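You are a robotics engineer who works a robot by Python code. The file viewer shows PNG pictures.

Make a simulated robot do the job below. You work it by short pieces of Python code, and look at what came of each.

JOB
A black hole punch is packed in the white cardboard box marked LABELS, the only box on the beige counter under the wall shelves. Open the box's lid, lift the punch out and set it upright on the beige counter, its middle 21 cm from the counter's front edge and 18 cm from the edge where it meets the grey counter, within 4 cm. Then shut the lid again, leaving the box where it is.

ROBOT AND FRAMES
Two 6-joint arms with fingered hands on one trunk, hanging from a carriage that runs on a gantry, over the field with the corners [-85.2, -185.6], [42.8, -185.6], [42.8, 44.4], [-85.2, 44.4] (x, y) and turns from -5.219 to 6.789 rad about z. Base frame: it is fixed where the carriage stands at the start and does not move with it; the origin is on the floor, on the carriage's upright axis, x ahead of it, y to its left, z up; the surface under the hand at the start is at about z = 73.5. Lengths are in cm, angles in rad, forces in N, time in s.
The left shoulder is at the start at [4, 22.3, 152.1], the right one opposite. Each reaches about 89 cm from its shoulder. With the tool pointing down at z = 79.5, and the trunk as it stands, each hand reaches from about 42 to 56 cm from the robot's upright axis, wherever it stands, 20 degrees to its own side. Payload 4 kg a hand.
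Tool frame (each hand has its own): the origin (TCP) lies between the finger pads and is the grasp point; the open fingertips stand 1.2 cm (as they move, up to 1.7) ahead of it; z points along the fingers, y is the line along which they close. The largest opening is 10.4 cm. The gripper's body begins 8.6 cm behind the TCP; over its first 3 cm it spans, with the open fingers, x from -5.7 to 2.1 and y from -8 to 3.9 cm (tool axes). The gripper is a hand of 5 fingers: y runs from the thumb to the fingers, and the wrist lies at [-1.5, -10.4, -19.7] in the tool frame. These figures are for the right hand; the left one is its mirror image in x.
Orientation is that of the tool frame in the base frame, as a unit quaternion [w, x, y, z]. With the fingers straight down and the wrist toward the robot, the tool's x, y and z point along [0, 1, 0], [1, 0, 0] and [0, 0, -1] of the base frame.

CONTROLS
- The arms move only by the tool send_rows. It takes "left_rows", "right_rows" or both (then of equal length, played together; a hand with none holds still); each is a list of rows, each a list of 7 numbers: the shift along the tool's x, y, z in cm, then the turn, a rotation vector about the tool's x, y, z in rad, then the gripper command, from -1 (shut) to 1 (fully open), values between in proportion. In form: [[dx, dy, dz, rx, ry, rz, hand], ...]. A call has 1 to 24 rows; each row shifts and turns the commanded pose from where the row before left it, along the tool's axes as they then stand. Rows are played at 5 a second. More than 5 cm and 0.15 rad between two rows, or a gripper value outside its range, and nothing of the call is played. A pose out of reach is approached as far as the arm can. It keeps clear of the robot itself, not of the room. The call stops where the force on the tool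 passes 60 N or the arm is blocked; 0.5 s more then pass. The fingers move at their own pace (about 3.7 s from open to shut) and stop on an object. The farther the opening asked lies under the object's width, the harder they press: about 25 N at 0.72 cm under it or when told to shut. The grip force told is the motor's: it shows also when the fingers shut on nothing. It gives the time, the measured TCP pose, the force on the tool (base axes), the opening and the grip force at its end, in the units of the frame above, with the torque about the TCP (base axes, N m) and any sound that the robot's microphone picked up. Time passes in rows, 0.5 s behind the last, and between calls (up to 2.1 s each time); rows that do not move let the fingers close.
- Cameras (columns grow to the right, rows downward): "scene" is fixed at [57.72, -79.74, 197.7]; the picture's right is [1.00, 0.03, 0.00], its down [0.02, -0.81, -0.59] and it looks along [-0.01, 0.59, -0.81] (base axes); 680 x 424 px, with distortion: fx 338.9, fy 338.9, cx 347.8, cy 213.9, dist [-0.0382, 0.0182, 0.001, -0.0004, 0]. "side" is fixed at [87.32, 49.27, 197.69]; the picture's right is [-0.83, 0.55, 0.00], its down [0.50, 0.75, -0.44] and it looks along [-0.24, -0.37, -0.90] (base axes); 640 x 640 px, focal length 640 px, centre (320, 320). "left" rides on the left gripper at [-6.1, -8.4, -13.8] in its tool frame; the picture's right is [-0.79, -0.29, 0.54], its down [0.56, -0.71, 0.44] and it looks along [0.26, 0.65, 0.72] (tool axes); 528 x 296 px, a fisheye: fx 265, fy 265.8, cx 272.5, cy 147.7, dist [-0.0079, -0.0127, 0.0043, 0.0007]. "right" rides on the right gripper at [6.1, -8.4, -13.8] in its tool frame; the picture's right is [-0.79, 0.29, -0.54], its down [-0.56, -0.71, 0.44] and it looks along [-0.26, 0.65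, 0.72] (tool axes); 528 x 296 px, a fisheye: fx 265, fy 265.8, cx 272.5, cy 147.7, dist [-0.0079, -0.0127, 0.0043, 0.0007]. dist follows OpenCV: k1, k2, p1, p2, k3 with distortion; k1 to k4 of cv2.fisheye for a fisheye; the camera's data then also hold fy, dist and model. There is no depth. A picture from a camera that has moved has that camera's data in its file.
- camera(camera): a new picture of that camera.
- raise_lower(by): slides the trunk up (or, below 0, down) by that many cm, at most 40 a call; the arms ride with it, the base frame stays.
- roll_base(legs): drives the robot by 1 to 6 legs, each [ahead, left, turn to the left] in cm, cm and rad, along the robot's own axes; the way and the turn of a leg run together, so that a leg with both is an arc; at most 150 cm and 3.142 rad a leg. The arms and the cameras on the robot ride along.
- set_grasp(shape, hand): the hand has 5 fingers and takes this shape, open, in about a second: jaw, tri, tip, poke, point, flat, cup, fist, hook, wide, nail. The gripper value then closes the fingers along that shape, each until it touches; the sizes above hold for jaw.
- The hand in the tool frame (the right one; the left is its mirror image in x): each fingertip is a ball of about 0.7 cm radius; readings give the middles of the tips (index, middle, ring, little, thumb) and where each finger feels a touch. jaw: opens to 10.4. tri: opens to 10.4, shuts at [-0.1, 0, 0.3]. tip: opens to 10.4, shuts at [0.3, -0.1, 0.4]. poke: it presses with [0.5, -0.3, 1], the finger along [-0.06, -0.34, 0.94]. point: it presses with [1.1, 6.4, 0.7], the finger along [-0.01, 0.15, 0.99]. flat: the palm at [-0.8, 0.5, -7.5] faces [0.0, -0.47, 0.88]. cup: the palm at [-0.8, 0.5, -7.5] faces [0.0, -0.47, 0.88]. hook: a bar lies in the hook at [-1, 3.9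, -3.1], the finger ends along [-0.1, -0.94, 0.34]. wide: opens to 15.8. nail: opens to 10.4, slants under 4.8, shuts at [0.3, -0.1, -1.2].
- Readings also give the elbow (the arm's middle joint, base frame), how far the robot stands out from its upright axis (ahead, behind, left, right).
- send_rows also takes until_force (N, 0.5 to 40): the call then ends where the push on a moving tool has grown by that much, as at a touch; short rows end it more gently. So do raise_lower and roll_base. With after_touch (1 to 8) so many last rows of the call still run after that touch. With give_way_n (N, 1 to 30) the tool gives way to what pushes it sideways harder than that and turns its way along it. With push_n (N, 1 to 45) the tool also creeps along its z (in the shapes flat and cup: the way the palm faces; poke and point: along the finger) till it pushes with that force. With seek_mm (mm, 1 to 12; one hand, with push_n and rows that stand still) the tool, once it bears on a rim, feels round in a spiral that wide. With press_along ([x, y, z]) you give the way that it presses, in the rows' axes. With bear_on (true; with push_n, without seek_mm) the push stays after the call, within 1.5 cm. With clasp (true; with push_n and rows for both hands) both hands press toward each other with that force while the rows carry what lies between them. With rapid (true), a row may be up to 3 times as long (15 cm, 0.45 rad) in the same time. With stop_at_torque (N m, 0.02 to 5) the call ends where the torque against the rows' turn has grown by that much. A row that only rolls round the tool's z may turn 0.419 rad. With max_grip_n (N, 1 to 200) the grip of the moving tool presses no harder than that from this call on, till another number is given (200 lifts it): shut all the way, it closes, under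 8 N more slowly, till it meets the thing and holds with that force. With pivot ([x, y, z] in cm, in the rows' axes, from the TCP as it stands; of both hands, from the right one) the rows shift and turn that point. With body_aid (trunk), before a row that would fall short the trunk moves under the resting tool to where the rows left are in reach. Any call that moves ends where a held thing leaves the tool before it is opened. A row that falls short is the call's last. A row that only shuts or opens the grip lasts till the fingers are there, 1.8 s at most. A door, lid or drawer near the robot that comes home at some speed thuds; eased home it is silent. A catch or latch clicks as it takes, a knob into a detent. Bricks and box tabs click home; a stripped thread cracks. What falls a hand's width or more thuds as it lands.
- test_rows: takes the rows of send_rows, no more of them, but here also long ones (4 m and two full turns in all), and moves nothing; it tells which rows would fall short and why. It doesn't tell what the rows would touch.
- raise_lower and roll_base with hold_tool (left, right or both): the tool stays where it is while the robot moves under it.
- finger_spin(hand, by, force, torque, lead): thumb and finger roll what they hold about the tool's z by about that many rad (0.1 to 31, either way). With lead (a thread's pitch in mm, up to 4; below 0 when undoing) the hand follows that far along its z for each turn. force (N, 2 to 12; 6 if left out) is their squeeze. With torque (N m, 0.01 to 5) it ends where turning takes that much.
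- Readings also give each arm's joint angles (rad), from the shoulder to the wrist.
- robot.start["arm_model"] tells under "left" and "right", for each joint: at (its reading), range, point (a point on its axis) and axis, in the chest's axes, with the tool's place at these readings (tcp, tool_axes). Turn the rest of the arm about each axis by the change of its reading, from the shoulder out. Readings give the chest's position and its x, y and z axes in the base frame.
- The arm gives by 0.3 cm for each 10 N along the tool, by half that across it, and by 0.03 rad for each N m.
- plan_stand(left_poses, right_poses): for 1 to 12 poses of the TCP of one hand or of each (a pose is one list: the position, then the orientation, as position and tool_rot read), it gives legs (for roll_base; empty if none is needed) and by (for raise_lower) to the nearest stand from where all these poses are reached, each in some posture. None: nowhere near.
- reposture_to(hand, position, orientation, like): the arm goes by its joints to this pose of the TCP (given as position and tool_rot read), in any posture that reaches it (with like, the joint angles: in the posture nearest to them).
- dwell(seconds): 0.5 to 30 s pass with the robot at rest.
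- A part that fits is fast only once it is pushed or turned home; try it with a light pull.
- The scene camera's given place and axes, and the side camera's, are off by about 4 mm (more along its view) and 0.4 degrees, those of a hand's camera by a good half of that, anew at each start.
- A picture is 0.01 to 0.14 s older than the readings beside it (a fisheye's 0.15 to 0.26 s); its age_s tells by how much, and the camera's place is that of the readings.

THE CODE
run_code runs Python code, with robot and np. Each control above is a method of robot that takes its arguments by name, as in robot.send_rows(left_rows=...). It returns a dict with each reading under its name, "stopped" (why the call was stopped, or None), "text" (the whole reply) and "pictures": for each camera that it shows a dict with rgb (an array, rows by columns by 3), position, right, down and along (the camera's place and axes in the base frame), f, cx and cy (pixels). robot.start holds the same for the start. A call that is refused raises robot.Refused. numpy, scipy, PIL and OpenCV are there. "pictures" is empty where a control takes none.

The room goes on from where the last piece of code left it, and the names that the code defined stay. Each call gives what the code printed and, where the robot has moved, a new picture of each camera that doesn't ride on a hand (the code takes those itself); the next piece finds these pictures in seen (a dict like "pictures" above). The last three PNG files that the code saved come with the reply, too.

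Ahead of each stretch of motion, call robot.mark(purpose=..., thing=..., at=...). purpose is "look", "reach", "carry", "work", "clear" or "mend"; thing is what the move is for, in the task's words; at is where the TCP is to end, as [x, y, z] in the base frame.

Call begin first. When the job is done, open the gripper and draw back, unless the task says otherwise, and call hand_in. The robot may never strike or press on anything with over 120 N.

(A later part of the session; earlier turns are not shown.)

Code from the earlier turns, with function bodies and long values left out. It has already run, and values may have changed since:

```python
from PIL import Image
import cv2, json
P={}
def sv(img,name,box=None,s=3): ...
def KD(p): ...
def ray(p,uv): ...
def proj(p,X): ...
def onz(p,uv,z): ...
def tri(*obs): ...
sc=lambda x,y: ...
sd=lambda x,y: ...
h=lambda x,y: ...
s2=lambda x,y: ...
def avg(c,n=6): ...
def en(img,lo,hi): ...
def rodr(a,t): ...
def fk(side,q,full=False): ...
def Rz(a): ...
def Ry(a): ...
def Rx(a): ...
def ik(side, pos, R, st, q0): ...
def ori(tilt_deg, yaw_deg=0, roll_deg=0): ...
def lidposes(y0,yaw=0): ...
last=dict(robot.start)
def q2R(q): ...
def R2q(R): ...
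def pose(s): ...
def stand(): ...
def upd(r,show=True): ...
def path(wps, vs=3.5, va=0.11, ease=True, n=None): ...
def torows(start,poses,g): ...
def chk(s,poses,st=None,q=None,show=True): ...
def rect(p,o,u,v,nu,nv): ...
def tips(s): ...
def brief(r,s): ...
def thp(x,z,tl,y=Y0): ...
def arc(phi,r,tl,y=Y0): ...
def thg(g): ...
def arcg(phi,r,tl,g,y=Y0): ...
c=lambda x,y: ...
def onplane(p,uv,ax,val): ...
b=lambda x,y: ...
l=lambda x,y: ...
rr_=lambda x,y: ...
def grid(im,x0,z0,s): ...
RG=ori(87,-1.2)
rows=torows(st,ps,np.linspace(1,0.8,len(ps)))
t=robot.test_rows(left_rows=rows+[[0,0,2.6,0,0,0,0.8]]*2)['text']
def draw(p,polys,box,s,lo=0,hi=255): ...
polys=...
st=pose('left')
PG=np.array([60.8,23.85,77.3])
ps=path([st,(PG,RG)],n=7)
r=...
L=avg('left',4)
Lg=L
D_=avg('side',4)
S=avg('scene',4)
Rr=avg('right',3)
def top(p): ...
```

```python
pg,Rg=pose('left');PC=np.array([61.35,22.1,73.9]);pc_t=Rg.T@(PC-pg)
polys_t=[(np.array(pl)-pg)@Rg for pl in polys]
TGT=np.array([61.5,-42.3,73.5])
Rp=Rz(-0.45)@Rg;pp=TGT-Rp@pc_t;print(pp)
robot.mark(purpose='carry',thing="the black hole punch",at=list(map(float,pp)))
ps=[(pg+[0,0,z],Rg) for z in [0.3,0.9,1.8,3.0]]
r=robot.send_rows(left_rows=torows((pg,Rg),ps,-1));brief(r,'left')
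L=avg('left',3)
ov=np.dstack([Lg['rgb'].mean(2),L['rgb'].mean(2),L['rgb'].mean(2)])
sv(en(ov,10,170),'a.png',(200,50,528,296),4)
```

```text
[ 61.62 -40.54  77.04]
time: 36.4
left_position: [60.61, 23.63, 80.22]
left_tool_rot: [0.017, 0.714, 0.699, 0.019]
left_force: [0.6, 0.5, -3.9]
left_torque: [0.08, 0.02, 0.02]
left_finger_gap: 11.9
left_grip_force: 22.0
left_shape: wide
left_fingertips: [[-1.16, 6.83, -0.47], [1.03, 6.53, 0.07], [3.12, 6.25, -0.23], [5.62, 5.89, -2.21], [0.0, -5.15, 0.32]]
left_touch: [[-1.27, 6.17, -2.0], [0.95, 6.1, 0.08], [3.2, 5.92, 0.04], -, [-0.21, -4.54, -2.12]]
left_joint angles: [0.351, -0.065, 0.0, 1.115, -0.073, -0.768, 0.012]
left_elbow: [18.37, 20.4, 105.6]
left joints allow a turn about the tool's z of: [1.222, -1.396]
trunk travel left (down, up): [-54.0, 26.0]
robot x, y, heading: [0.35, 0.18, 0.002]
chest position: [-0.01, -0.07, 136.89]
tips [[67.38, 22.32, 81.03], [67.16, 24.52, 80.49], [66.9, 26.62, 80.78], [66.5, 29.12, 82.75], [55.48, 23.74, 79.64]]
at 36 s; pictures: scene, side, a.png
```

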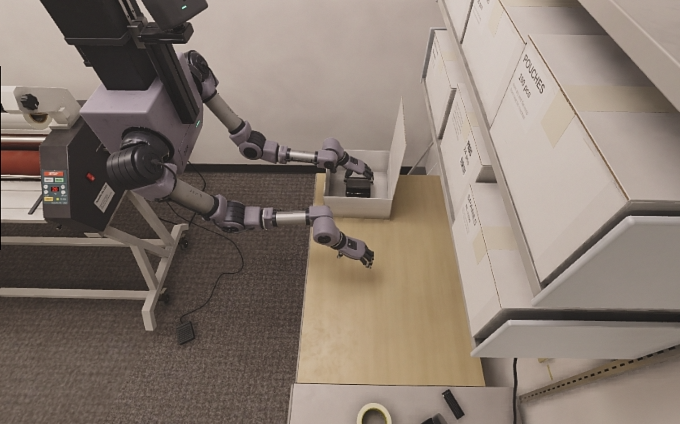

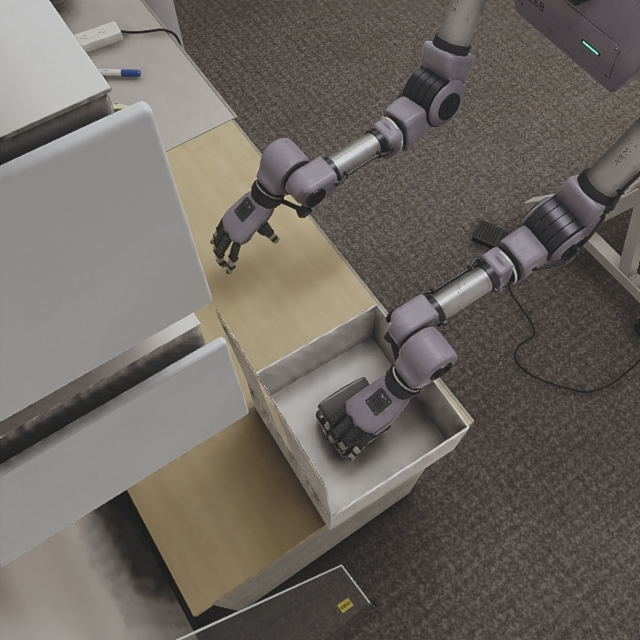

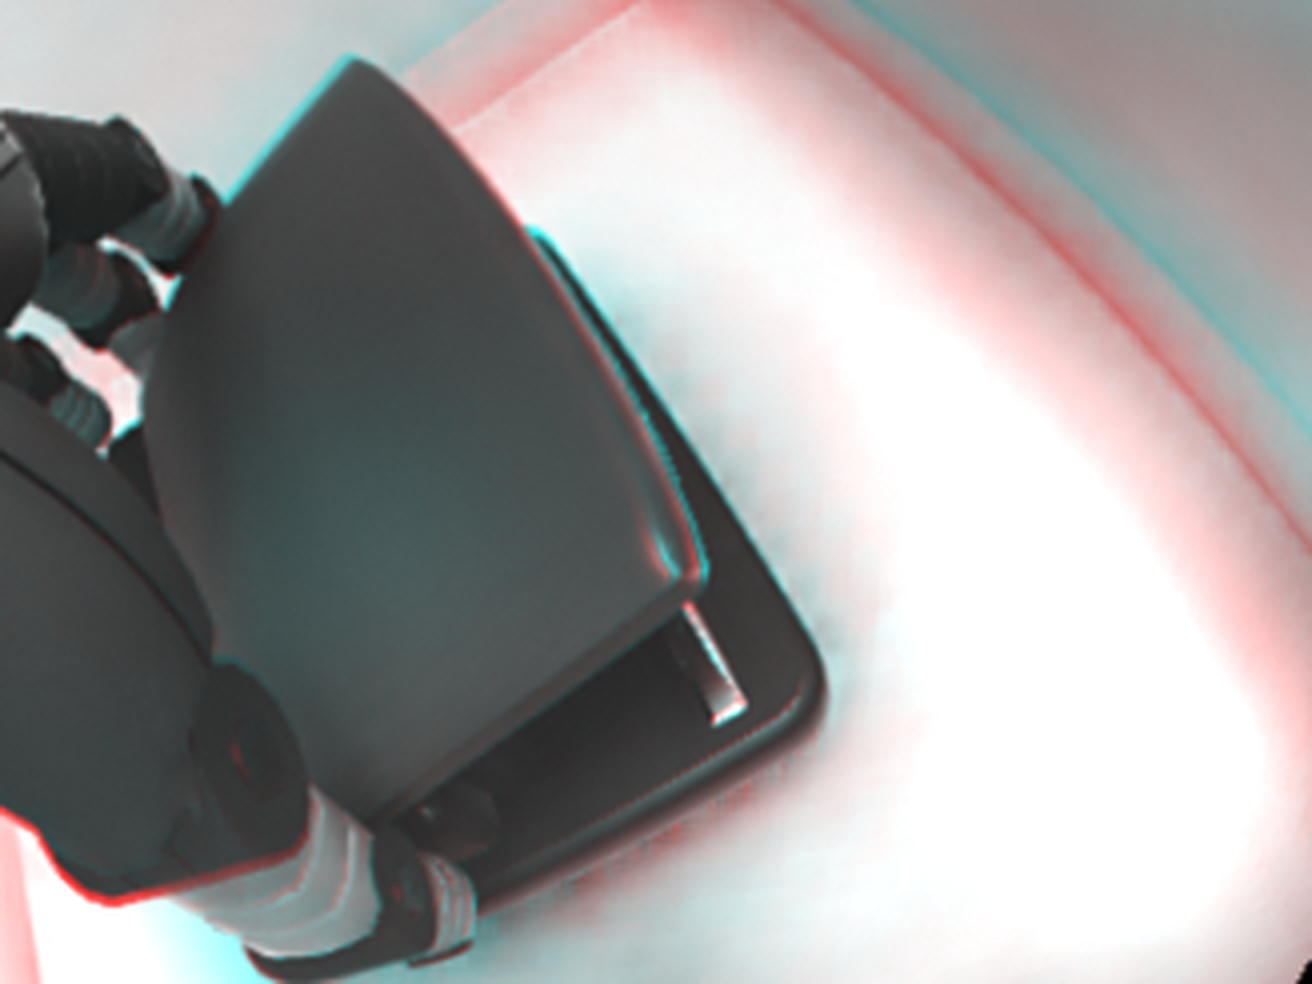

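```python
st=pose('left');top_=pg+[-2,1.4,18.2]
ps=path([st,(top_,Rg)],vs=2.6)
rows=torows(st,ps,-1)
t=robot.test_rows(left_rows=rows)['text'];print(t);assert 'every row' in t
r=robot.send_rows(left_rows=rows);upd(r,False);print(r['stopped'],last['left_position'],last['left_force'],r.get('left_touch'))
assert r['stopped'] is None and last['left_position'][2]>95 and last['left_force'][2]<-2
def leg_to(x,y,hd):
    s=stand();dth=hd-s[2];ch=Rz(-s[2])@np.array([x-s[0],y-s[1],0])
    v=Rz(-dth/2)@ch*((dth/2)/np.sin(dth/2) if abs(dth)>1e-4 else 1)
    return [float(v[0]),float(v[1]),float(dth)]
s=stand();rel=Rz(-s[2])@(np.array(last['left_position'])-[s[0],s[1],0])
bp=pp-Rz(-0.45)@rel;leg=leg_to(bp[0],bp[1],-0.45);print(bp,leg)
r=robot.roll_base(legs=[leg]);brief(r,'left');print(r['stopped'],last['right_position'],stand())
L=avg('left',3)
ov=np.dstack([Lg['rgb'].mean(2),L['rgb'].mean(2),L['rgb'].mean(2)])
sv(en(ov,10,170),'a.png',(200,50,528,296),4)
sv(L['rgb'],'b.png',None,2.5)
Rr=avg('right',3);sv(np.hstack([top(L),top(Rr)]),'c.png',None,1.2)
```

```text
every row is in reach
left fingertips at the last pose, as now bent (base frame): [[65.5, 23.8, 96.6], [65.3, 26.0, 95.9], [65.2, 28.3, 96.2], [64.8, 30.7, 98.2], [53.7, 25.3, 95.1]]
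None [58.74, 25.21, 95.83] [0.2, -0.7, -3.3] [[-1.34, 6.2, -1.94], [1.01, 6.15, -0.02], [3.09, 5.89, 0.14], None, [-0.12, -4.52, -2.09]]
[ -2.28 -37.75 -18.79] [6.247192318852806, -37.547674068016526, -0.45]
time: 41.7
left_position: [61.43, -40.47, 95.66]
left_tool_rot: [0.023, 0.856, 0.517, 0.012]
left_force: [-0.3, -0.1, -4.4]
left_torque: [0.05, 0.0, -0.01]
left_finger_gap: 11.75
left_grip_force: 22.4
left_shape: wide
left_fingertips: [[-1.26, 6.92, -0.51], [1.03, 6.53, 0.07], [3.07, 6.1, -0.1], [5.62, 5.89, -2.21], [0.0, -5.15, 0.32]]
left_touch: [[-1.36, 6.19, -1.78], [0.96, 6.07, 0.1], [3.07, 5.83, 0.27], -, [-0.19, -4.41, -2.02]]
left_joint angles: [0.325, -0.042, 0.0, 1.669, -0.017, -1.293, -0.031]
left_elbow: [23.17, -26.54, 105.19]
trunk travel left (down, up): [-54.0, 26.0]
robot x, y, heading: [-2.81, -37.33, -0.454]
chest position: [-2.26, -37.34, 136.78]
tips [[66.94, -44.79, 96.53], [67.68, -42.6, 95.92], [68.25, -40.59, 96.07], [69.15, -38.17, 98.15], [56.89, -38.09, 95.07]]
None [43.64, -79.27, 83.85] (-2.26, -37.34, -0.4538089282622542, 136.78)
at 42 s; pictures: scene, side, a.png, b.png, c.png
```

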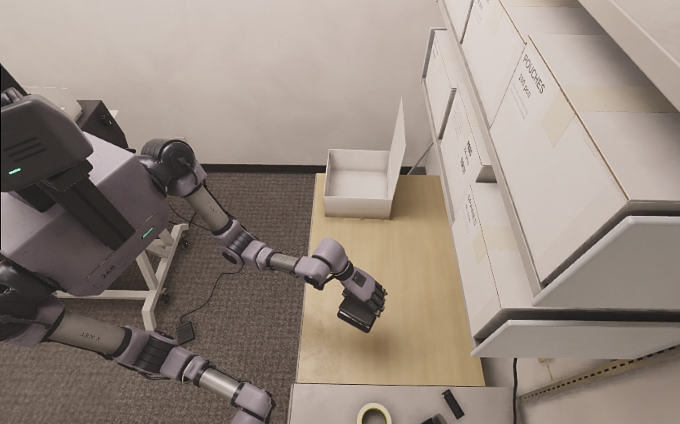

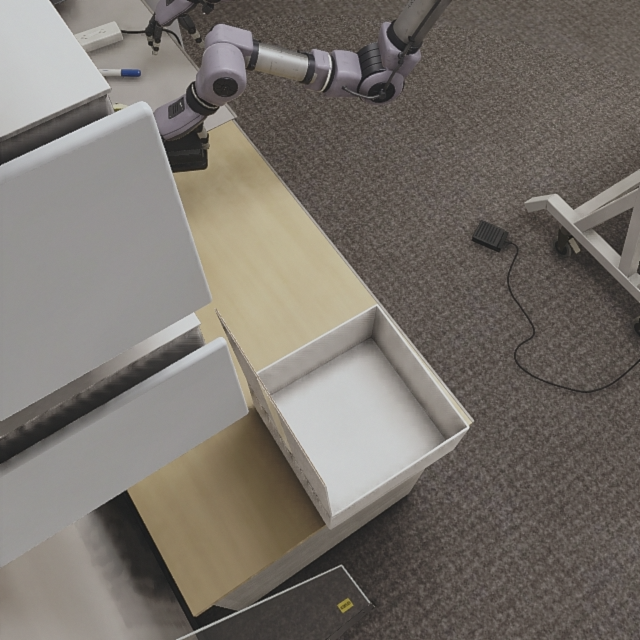

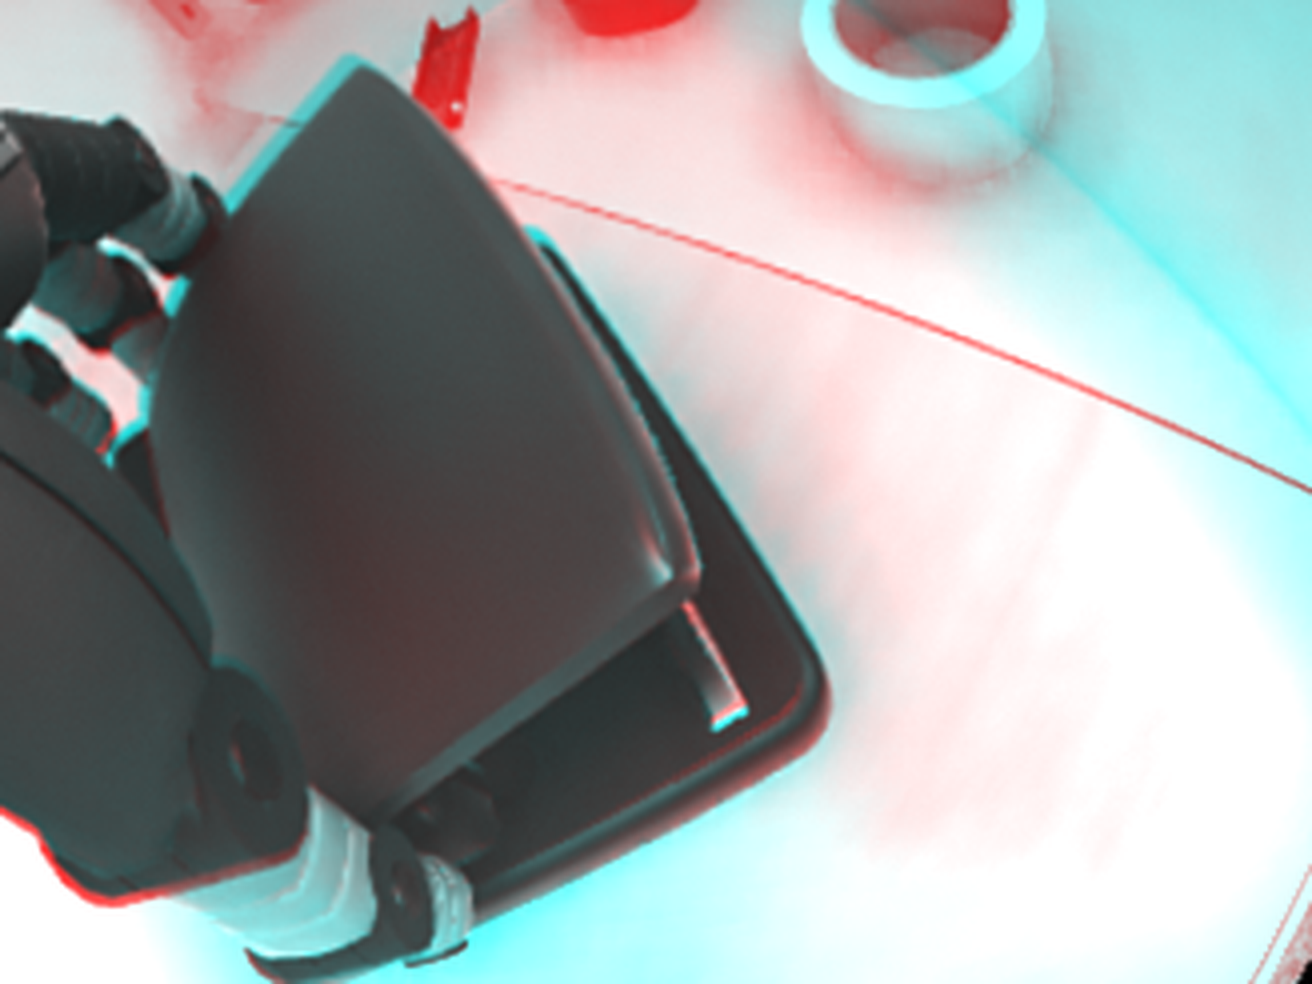

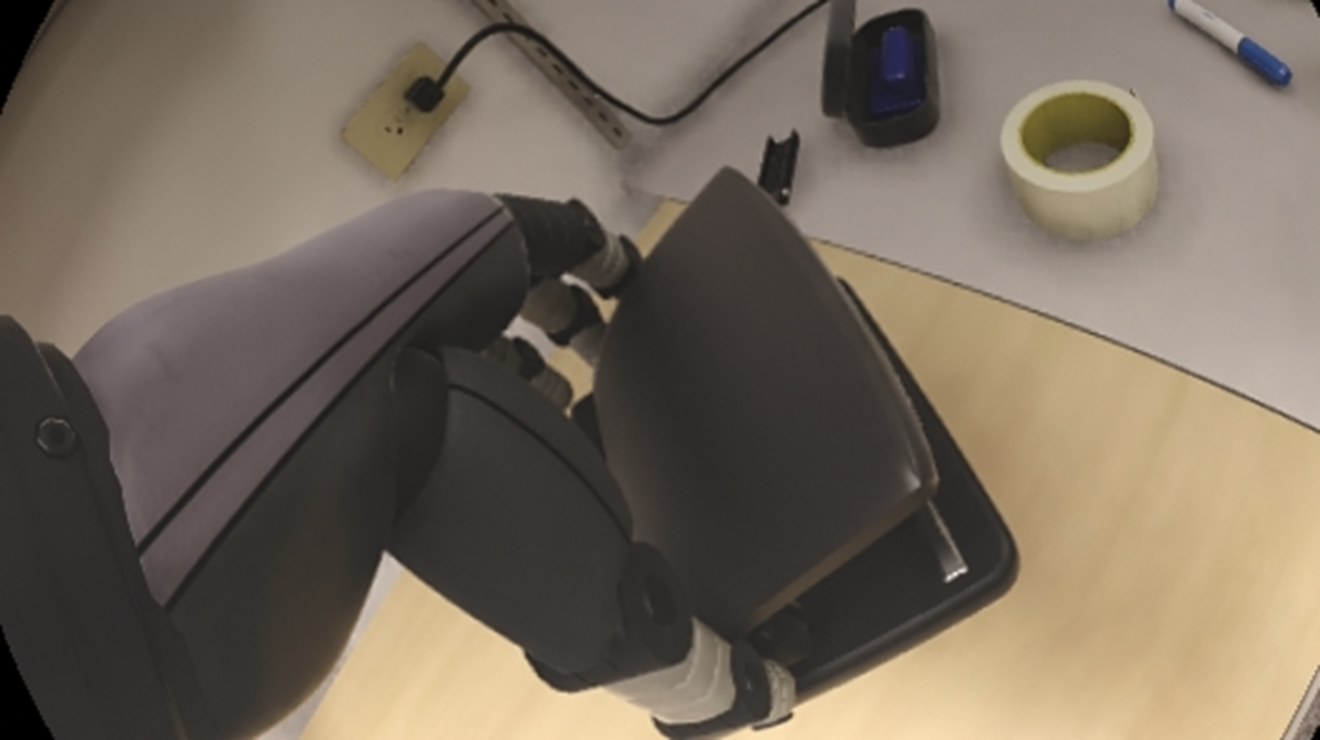

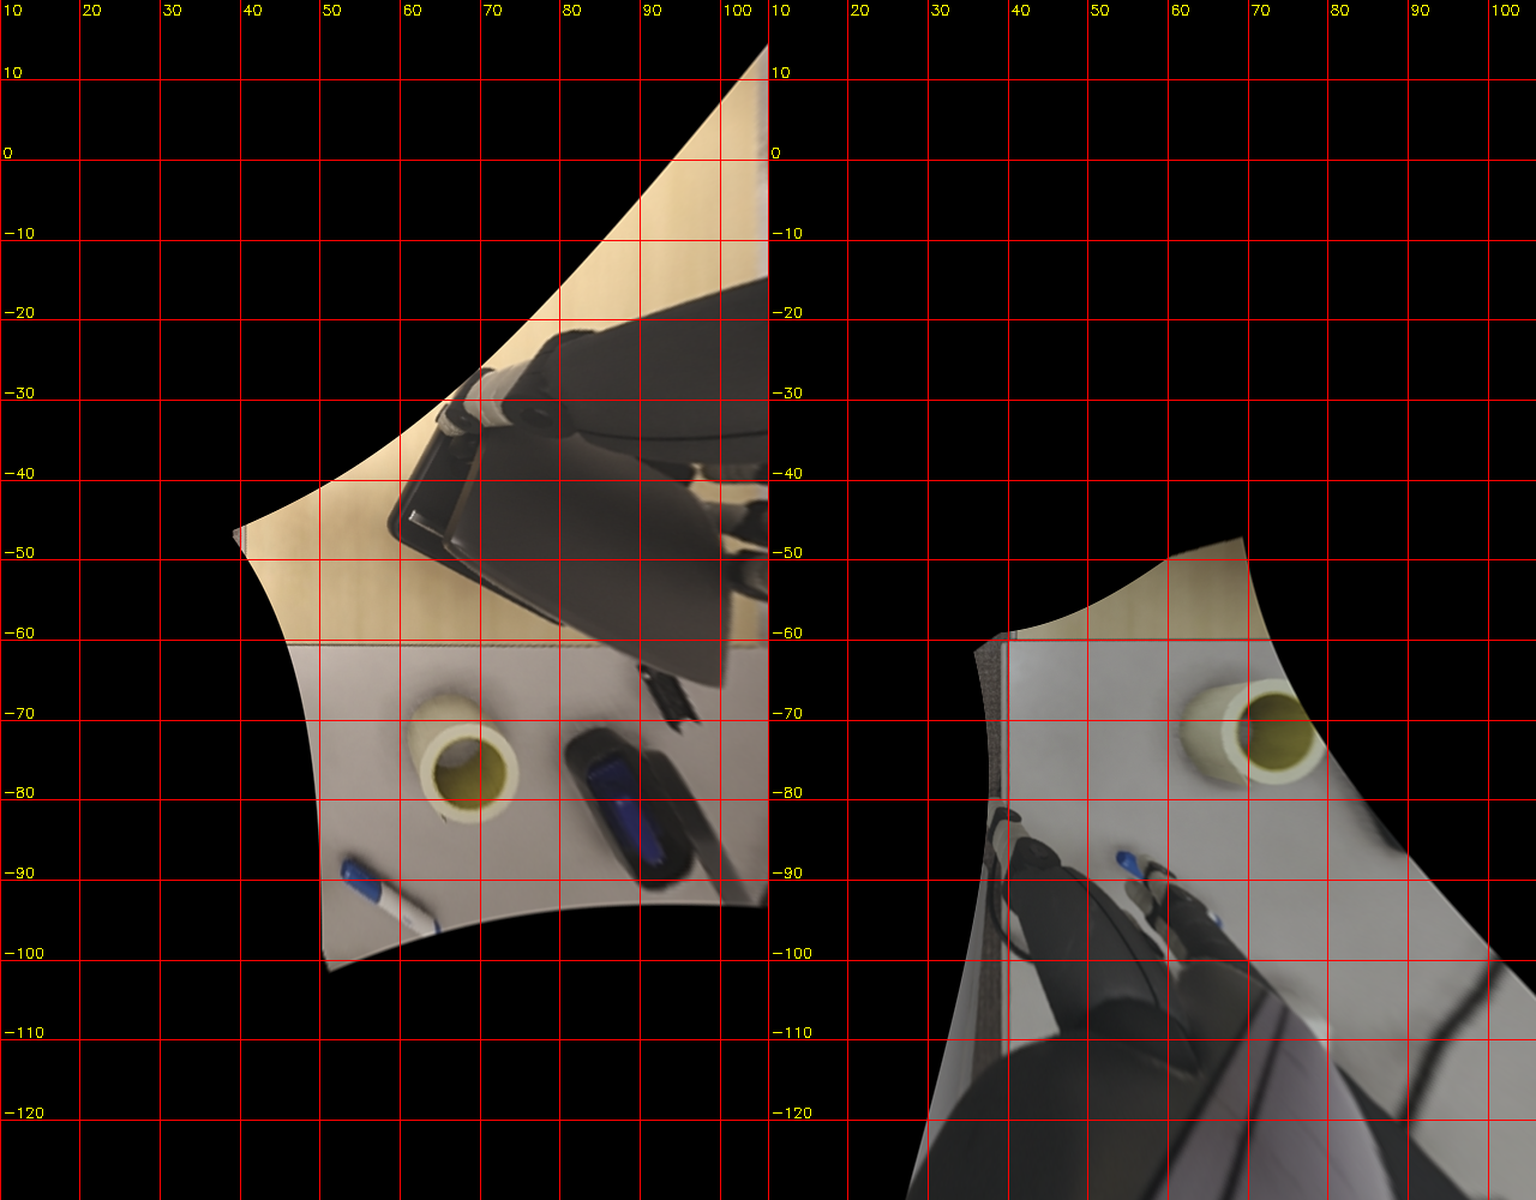

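```python
st=pose('left');pp=np.array([61.5,-40.5,77.1])
ps=path([st,(pp+[0,0,1.6],Rp)],vs=2.8)
rows=torows(st,ps,-1)
t=robot.test_rows(left_rows=rows+[[0,0,2.5,0,0,0,-1]])['text'];assert 'every row' in t,t
r=robot.send_rows(left_rows=rows);upd(r,False);print(r['stopped'],last['left_position'],last['left_force'])
assert r['stopped'] is None
st=pose('left')
zs=st[0][2]-np.cumsum([0.35,0.3,0.25]+[0.15]*10)
ps=[(np.array([pp[0],pp[1],z]),Rp) for z in zs]
r=robot.send_rows(left_rows=torows(st,ps,-1),until_force=4);brief(r,'left')
L=avg('left',3);sv(L['rgb'],'b.png',None,2.5)
```

```text
None [61.63, -40.46, 78.81] [0.3, 0.6, -2.8]
time: 46.5
left_position: [61.37, -40.56, 77.28]
left_tool_rot: [0.025, 0.853, 0.521, 0.016]
left_force: [-0.8, 0.0, -1.7]
left_torque: [0.04, -0.08, 0.01]
left_finger_gap: 11.82
left_grip_force: 21.9
left_shape: wide
left_fingertips: [[-1.18, 6.84, -0.5], [0.97, 6.43, 0.22], [3.07, 6.1, -0.1], [5.62, 5.89, -2.21], [0.0, -5.15, 0.32]]
left_touch: [[-1.35, 6.29, -1.67], [1.03, 6.1, 0.14], [3.03, 5.89, 0.31], -, [-0.18, -4.41, -2.06]]
left_joint angles: [0.304, -0.031, 0.0, 1.089, -0.026, -0.689, -0.009]
left_elbow: [22.36, -26.06, 104.64]
left joints allow a turn about the tool's z of: [1.047, -1.396]
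trunk travel left (down, up): [-54.1, 25.9]
robot x, y, heading: [-2.81, -37.34, -0.454]
chest position: [-2.26, -37.34, 136.77]
stopped in row 10 (left hand): the force on the tool changed by as much as was asked; the commanded pose now lies on the row's line, as far along as the tool got
tips [[66.88, -44.71, 78.18], [67.54, -42.63, 77.44], [68.18, -40.61, 77.75], [69.05, -38.19, 79.84], [56.81, -38.22, 76.66]]
at 46 s; pictures: scene, side, b.png
```

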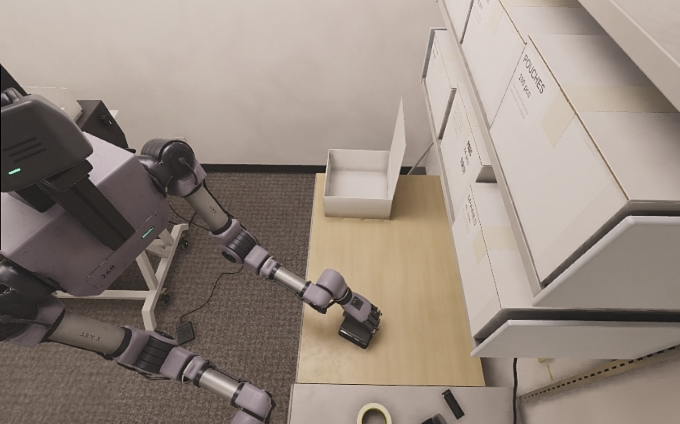

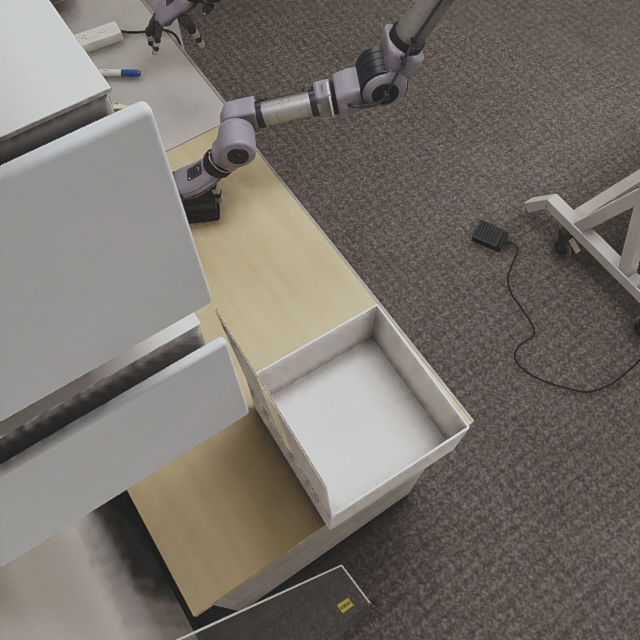

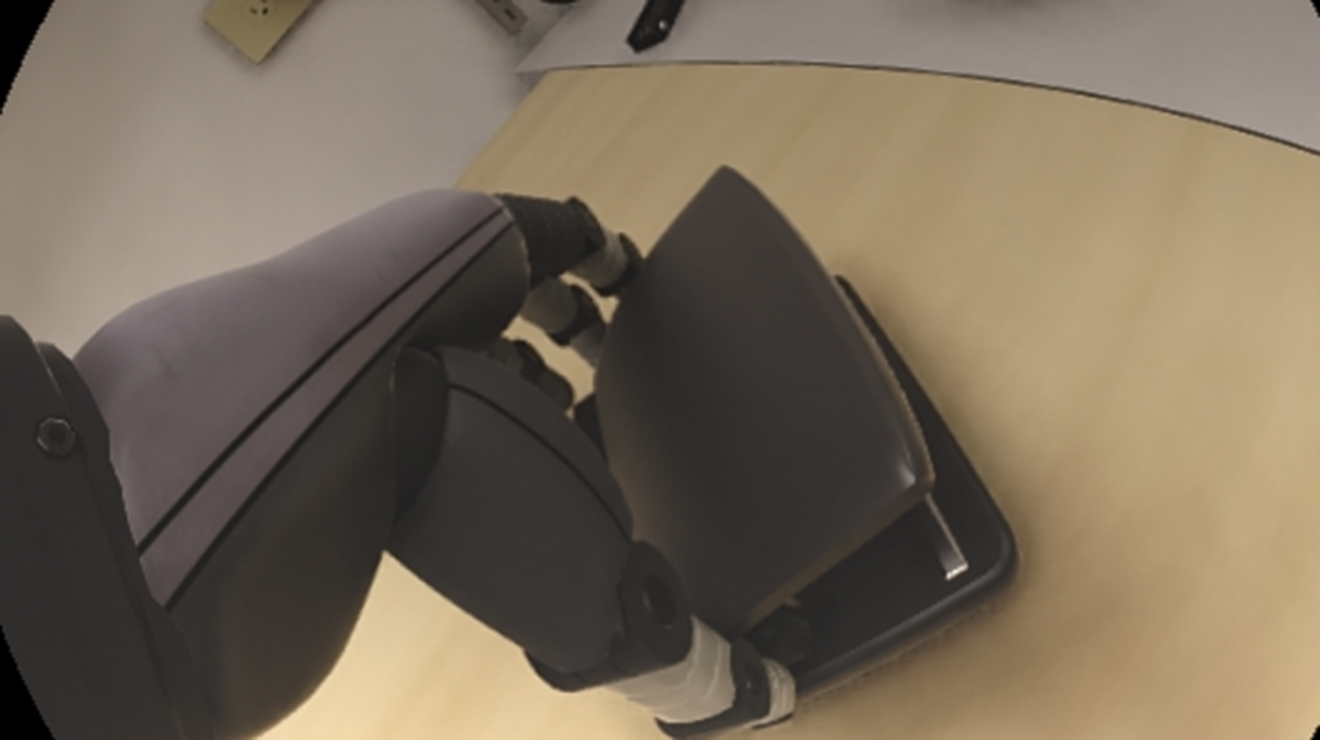

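```python
st=pose('left');s=stand()
C=Rz(s[2]);up=C@np.array([64,27.05,0])+[s[0],s[1],120.3];Rup=C@ori(70)
ps=path([st,(st[0]+[0,0,8],st[1]),(up,Rup)],vs=3.8)
gs=[0.78 if p[2]<85 else -0.45 for p,R in ps]
print(chk('left',ps,show=False))
rows=torows(st,ps,gs)
t=robot.test_rows(left_rows=rows)['text'];assert 'every row' in t,t
robot.mark(purpose='clear',thing="the black hole punch",at=list(map(float,up)))
r=robot.send_rows(left_rows=[[0,0,0,0,0,0,0.78]]);upd(r,False);print(last['left_finger_gap'],r.get('left_touch'),last['left_fingertips'],last['left_force'])
assert last['left_finger_gap']>13.2 and not any(x for x in (r.get('left_touch') or []))
r=robot.send_rows(left_rows=rows);brief(r,'left');print(r['stopped'])
L=avg('left',3);S=avg('scene',3);sv(L['rgb'],'a.png',None,2.5)
sv(np.hstack([top(L),top(S)])[200:700],'b.png',None,1.2)
```

```text
(array([ 0.66, -0.  ,  0.  ,  1.88, -0.  , -1.55, -0.  ]), np.float64(0.35115500012813955), np.float64(0.001305936363539111), np.float64(0.12657541426656382))
14.21 None [[-1.36, 7.95, -1.3], [1.05, 7.71, -0.75], [3.31, 7.72, -1.18], [5.82, 7.09, -3.06], [0.01, -7.69, -1.05]] [-0.3, 0.8, -0.4]
time: 51.7
left_position: [67.33, -40.96, 120.39]
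left_tool_rot: [0.144, 0.834, 0.525, 0.089]
left_force: [0.0, -0.5, 0.2]
left_torque: [0.0, 0.01, 0.0]
left_finger_gap: 4.34
left_grip_force: 0.1
left_shape: wide
left_fingertips: [[-0.8, 2.91, 0.42], [1.04, 2.8, 0.39], [2.74, 3.03, -0.1], [5.0, 2.84, -1.24], [-0.12, -2.99, 0.32]]
left_joint angles: [0.67, 0.005, 0.0, 1.868, 0.002, -1.55, 0.007]
left_elbow: [32.46, -28.9, 111.73]
left joints allow a turn about the tool's z of: [1.571, -1.745]
trunk travel left (down, up): [-54.1, 25.9]
robot x, y, heading: [-2.81, -37.34, -0.454]
chest position: [-2.24, -37.35, 136.78]
tips [[69.58, -42.93, 120.97], [70.28, -41.22, 120.95], [71.06, -39.71, 121.49], [71.54, -37.43, 122.49], [64.83, -39.9, 119.09]]
None
at 52 s; pictures: scene, side, a.png, b.png
```

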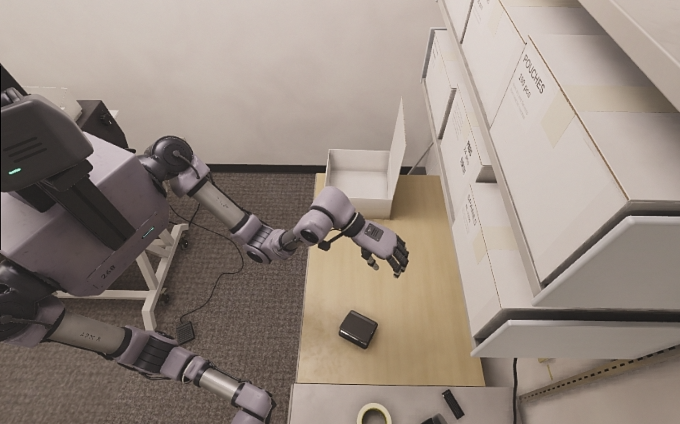

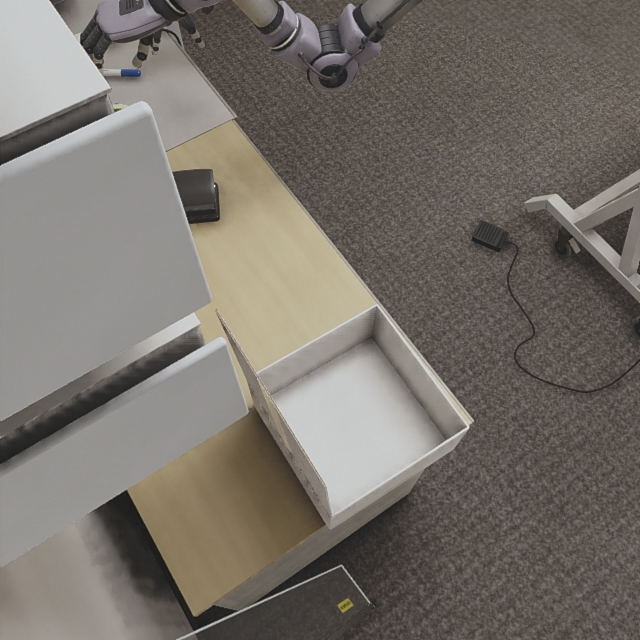

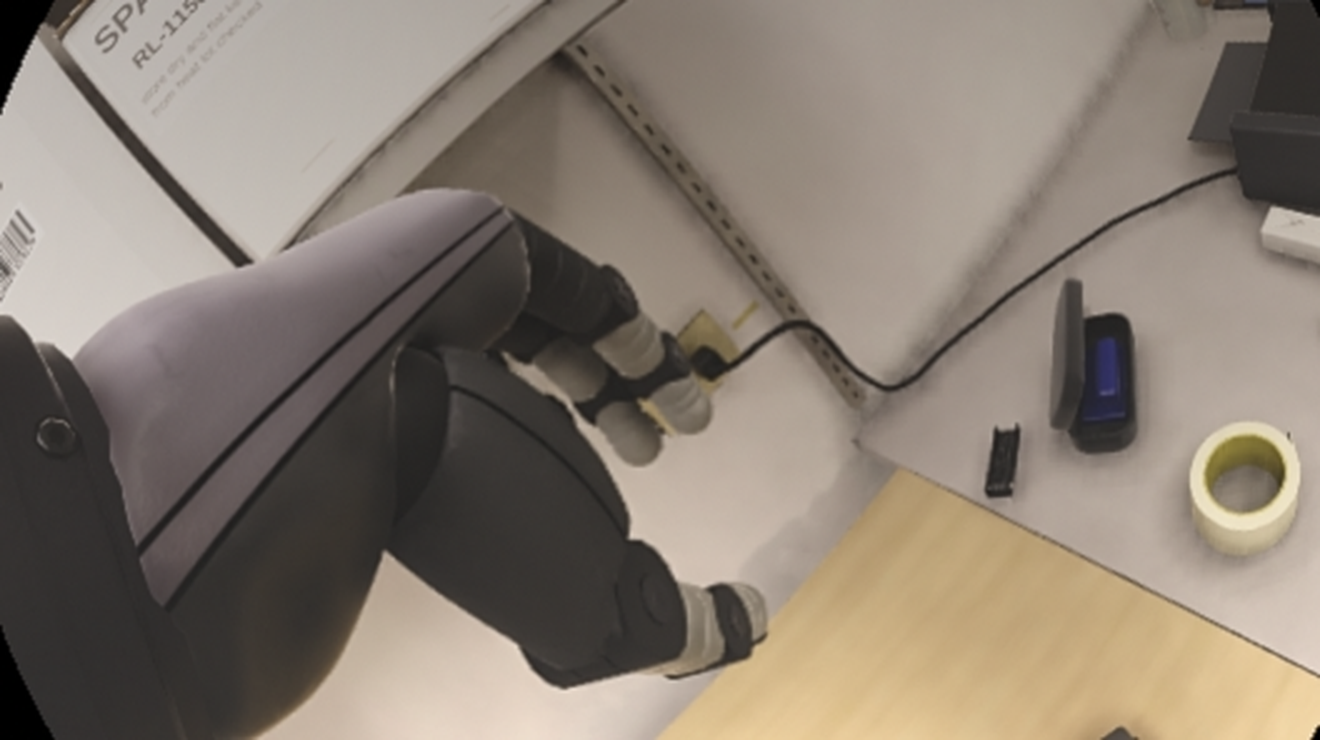

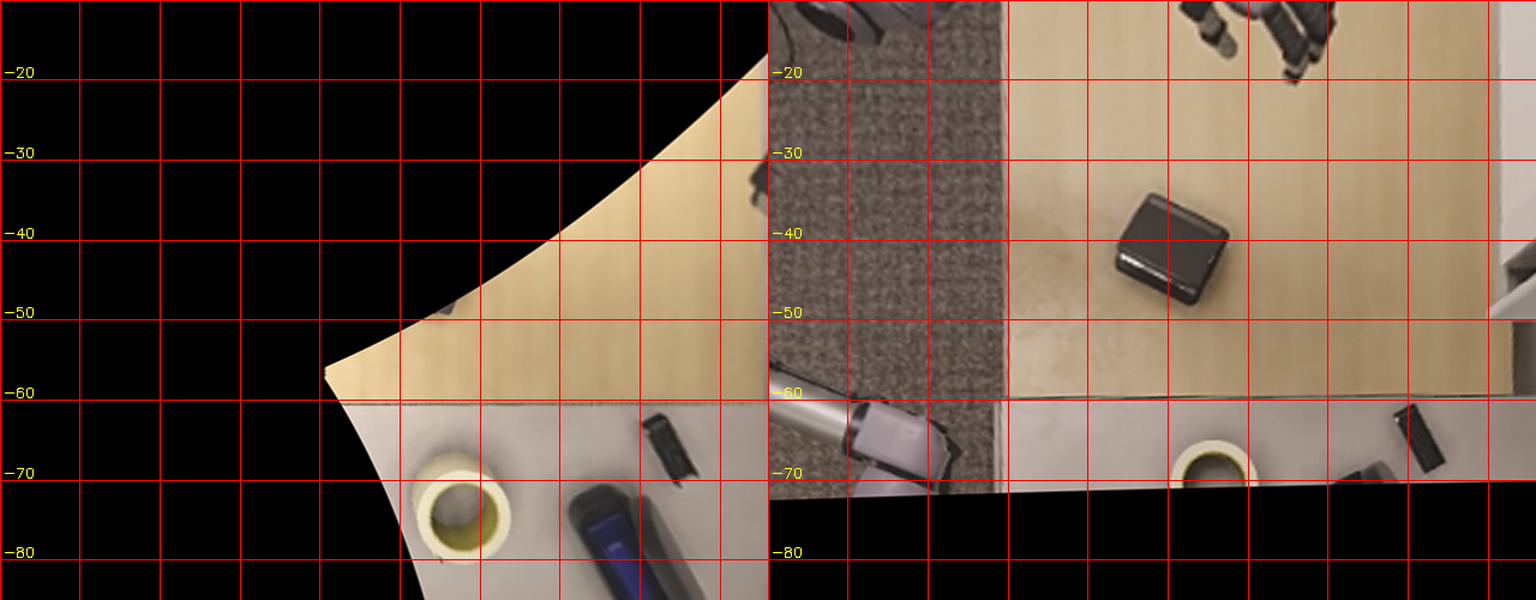

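```python
Rr=avg('right',3);sv(Rr['rgb'],'a.png',None,2.5)
D_=avg('side',3);sv(np.hstack([P['side']['rgb'][:140,100:260],D_['rgb'][:140,100:260]]),'b.png',None,4.5)
st=pose('right');C=Rz(stand()[2]);e=st[0]+C@np.array([0,-2.5,9])
ps=path([st,(e,st[1])],vs=3);rowsR=torows(st,ps,1)
print(e,robot.test_rows(right_rows=rowsR)['text'],chk('right',ps,show=False))
```

```text
[ 42.57 -81.52  92.85] every row is in reach
right fingertips at the last pose, as now bent (base frame): [[48.4, -83.0, 92.6], [47.5, -84.9, 92.5], [46.6, -86.8, 92.9], [45.2, -88.8, 94.7], [37.4, -78.9, 92.7]] (array([ 0.36, -0.18,  0.  ,  1.51, -0.18, -1.23,  0.01]), np.float64(0.20152404869268914), np.float64(0.008407451157572724), np.float64(0.07011318326978322))
at 52 s; pictures: scene, side, a.png, b.png
```

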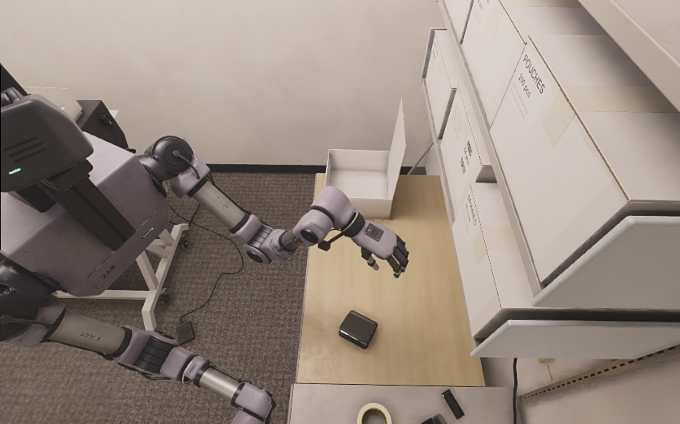

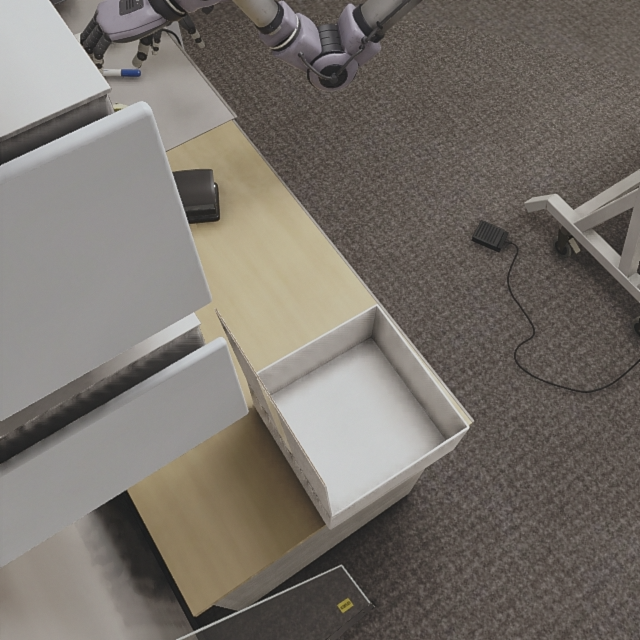

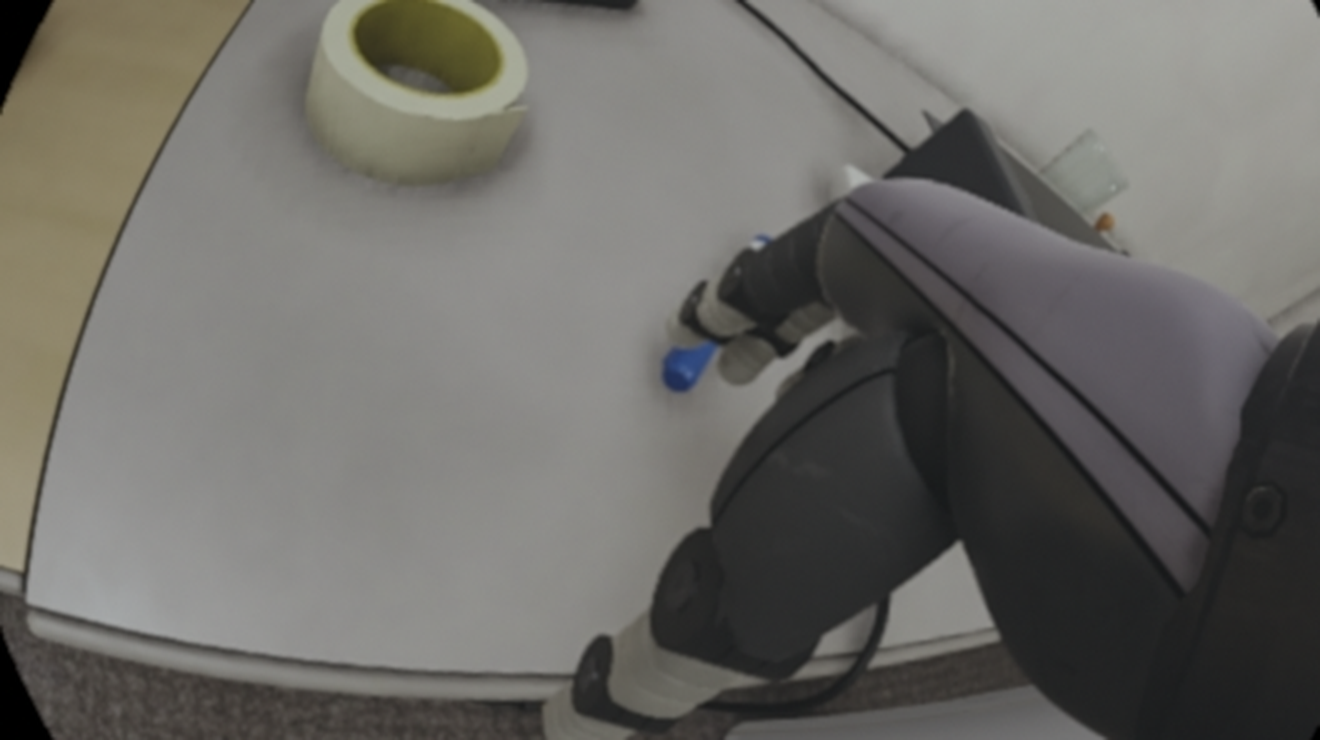

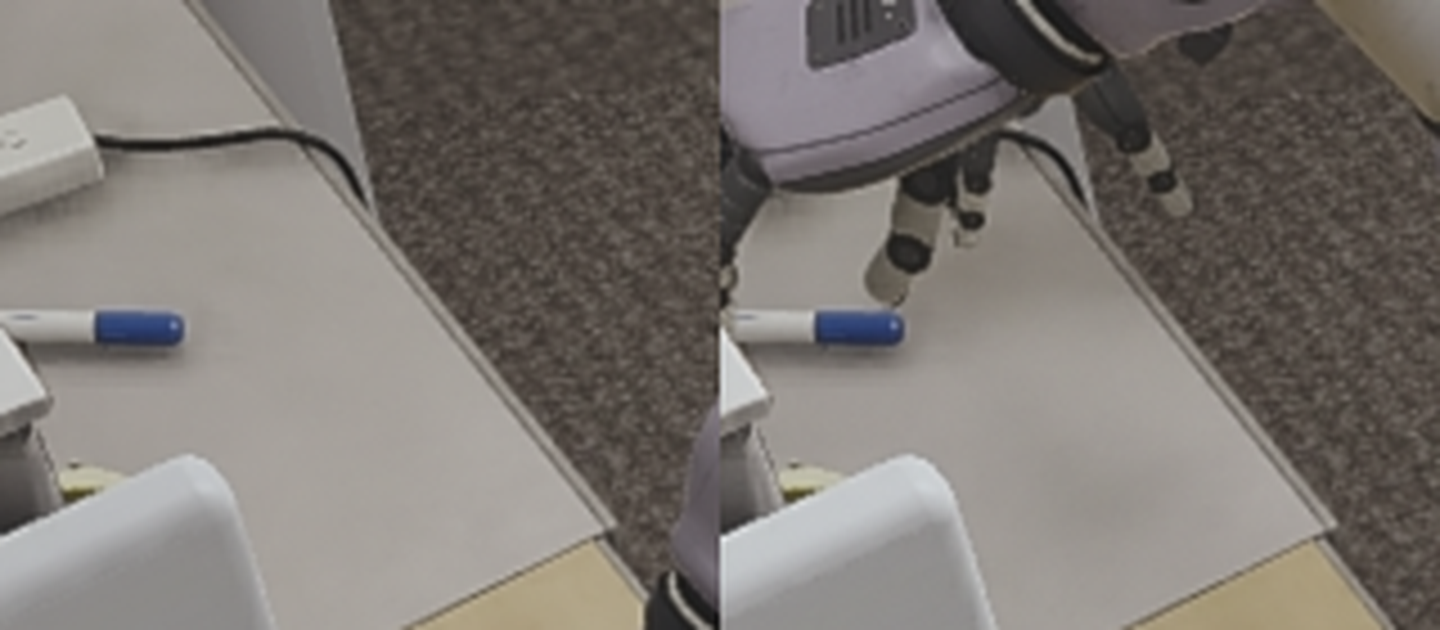

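```python
robot.mark(purpose='clear',thing="the black hole punch",at=list(map(float,e)))
r=robot.send_rows(right_rows=rowsR);upd(r,False);print(r['stopped'],last['right_position']);assert last['right_position'][2]>91
robot.mark(purpose='reach',thing="the box's lid",at=[77,22,115])
r=robot.roll_base(legs=[leg_to(4.5,-3.3,-0.031)]);brief(r,'left');print(r['stopped'],last['right_position'],stand())
L=avg('left',3);D_=avg('side',3)
lid=[[[75.3,7.1,88.3],[76.85,6.9,117.6],[77.45,36.1,117.6],[76.2,36.2,88.3],[75.3,7.1,88.3]]]
sv(draw(L,lid,(0,0,528,296),2.7),'a.png',None,1)
sv(draw(D_,lid,(200,280,490,570),4.5),'b.png',None,1)
```

```text
None [42.74, -81.38, 92.75]
time: 55.8
left_position: [69.71, 21.91, 120.26]
left_tool_rot: [0.124, 0.707, 0.686, 0.119]
left_force: [-0.8, 0.5, -0.8]
left_torque: [-0.01, 0.01, -0.02]
left_finger_gap: 4.34
left_grip_force: 0.1
left_shape: wide
left_fingertips: [[-0.8, 2.91, 0.42], [1.04, 2.8, 0.39], [2.74, 3.03, -0.1], [5.0, 2.84, -1.24], [0.01, -3.03, 0.23]]
left_joint angles: [0.668, 0.005, 0.0, 1.868, 0.0, -1.548, 0.005]
left_elbow: [32.98, 18.2, 111.48]
trunk travel left (down, up): [-54.0, 26.0]
robot x, y, heading: [4.76, -3.13, -0.034]
chest position: [4.4, -2.93, 136.73]
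tips [[72.56, 21.02, 120.85], [72.51, 22.87, 120.84], [72.61, 24.56, 121.37], [72.11, 26.84, 122.38], [66.94, 22.0, 119.02]]
None [63.59, -25.07, 92.92] (4.4, -2.93, -0.035506384253910214, 136.73)
at 56 s; pictures: scene, side, a.png, b.png
```

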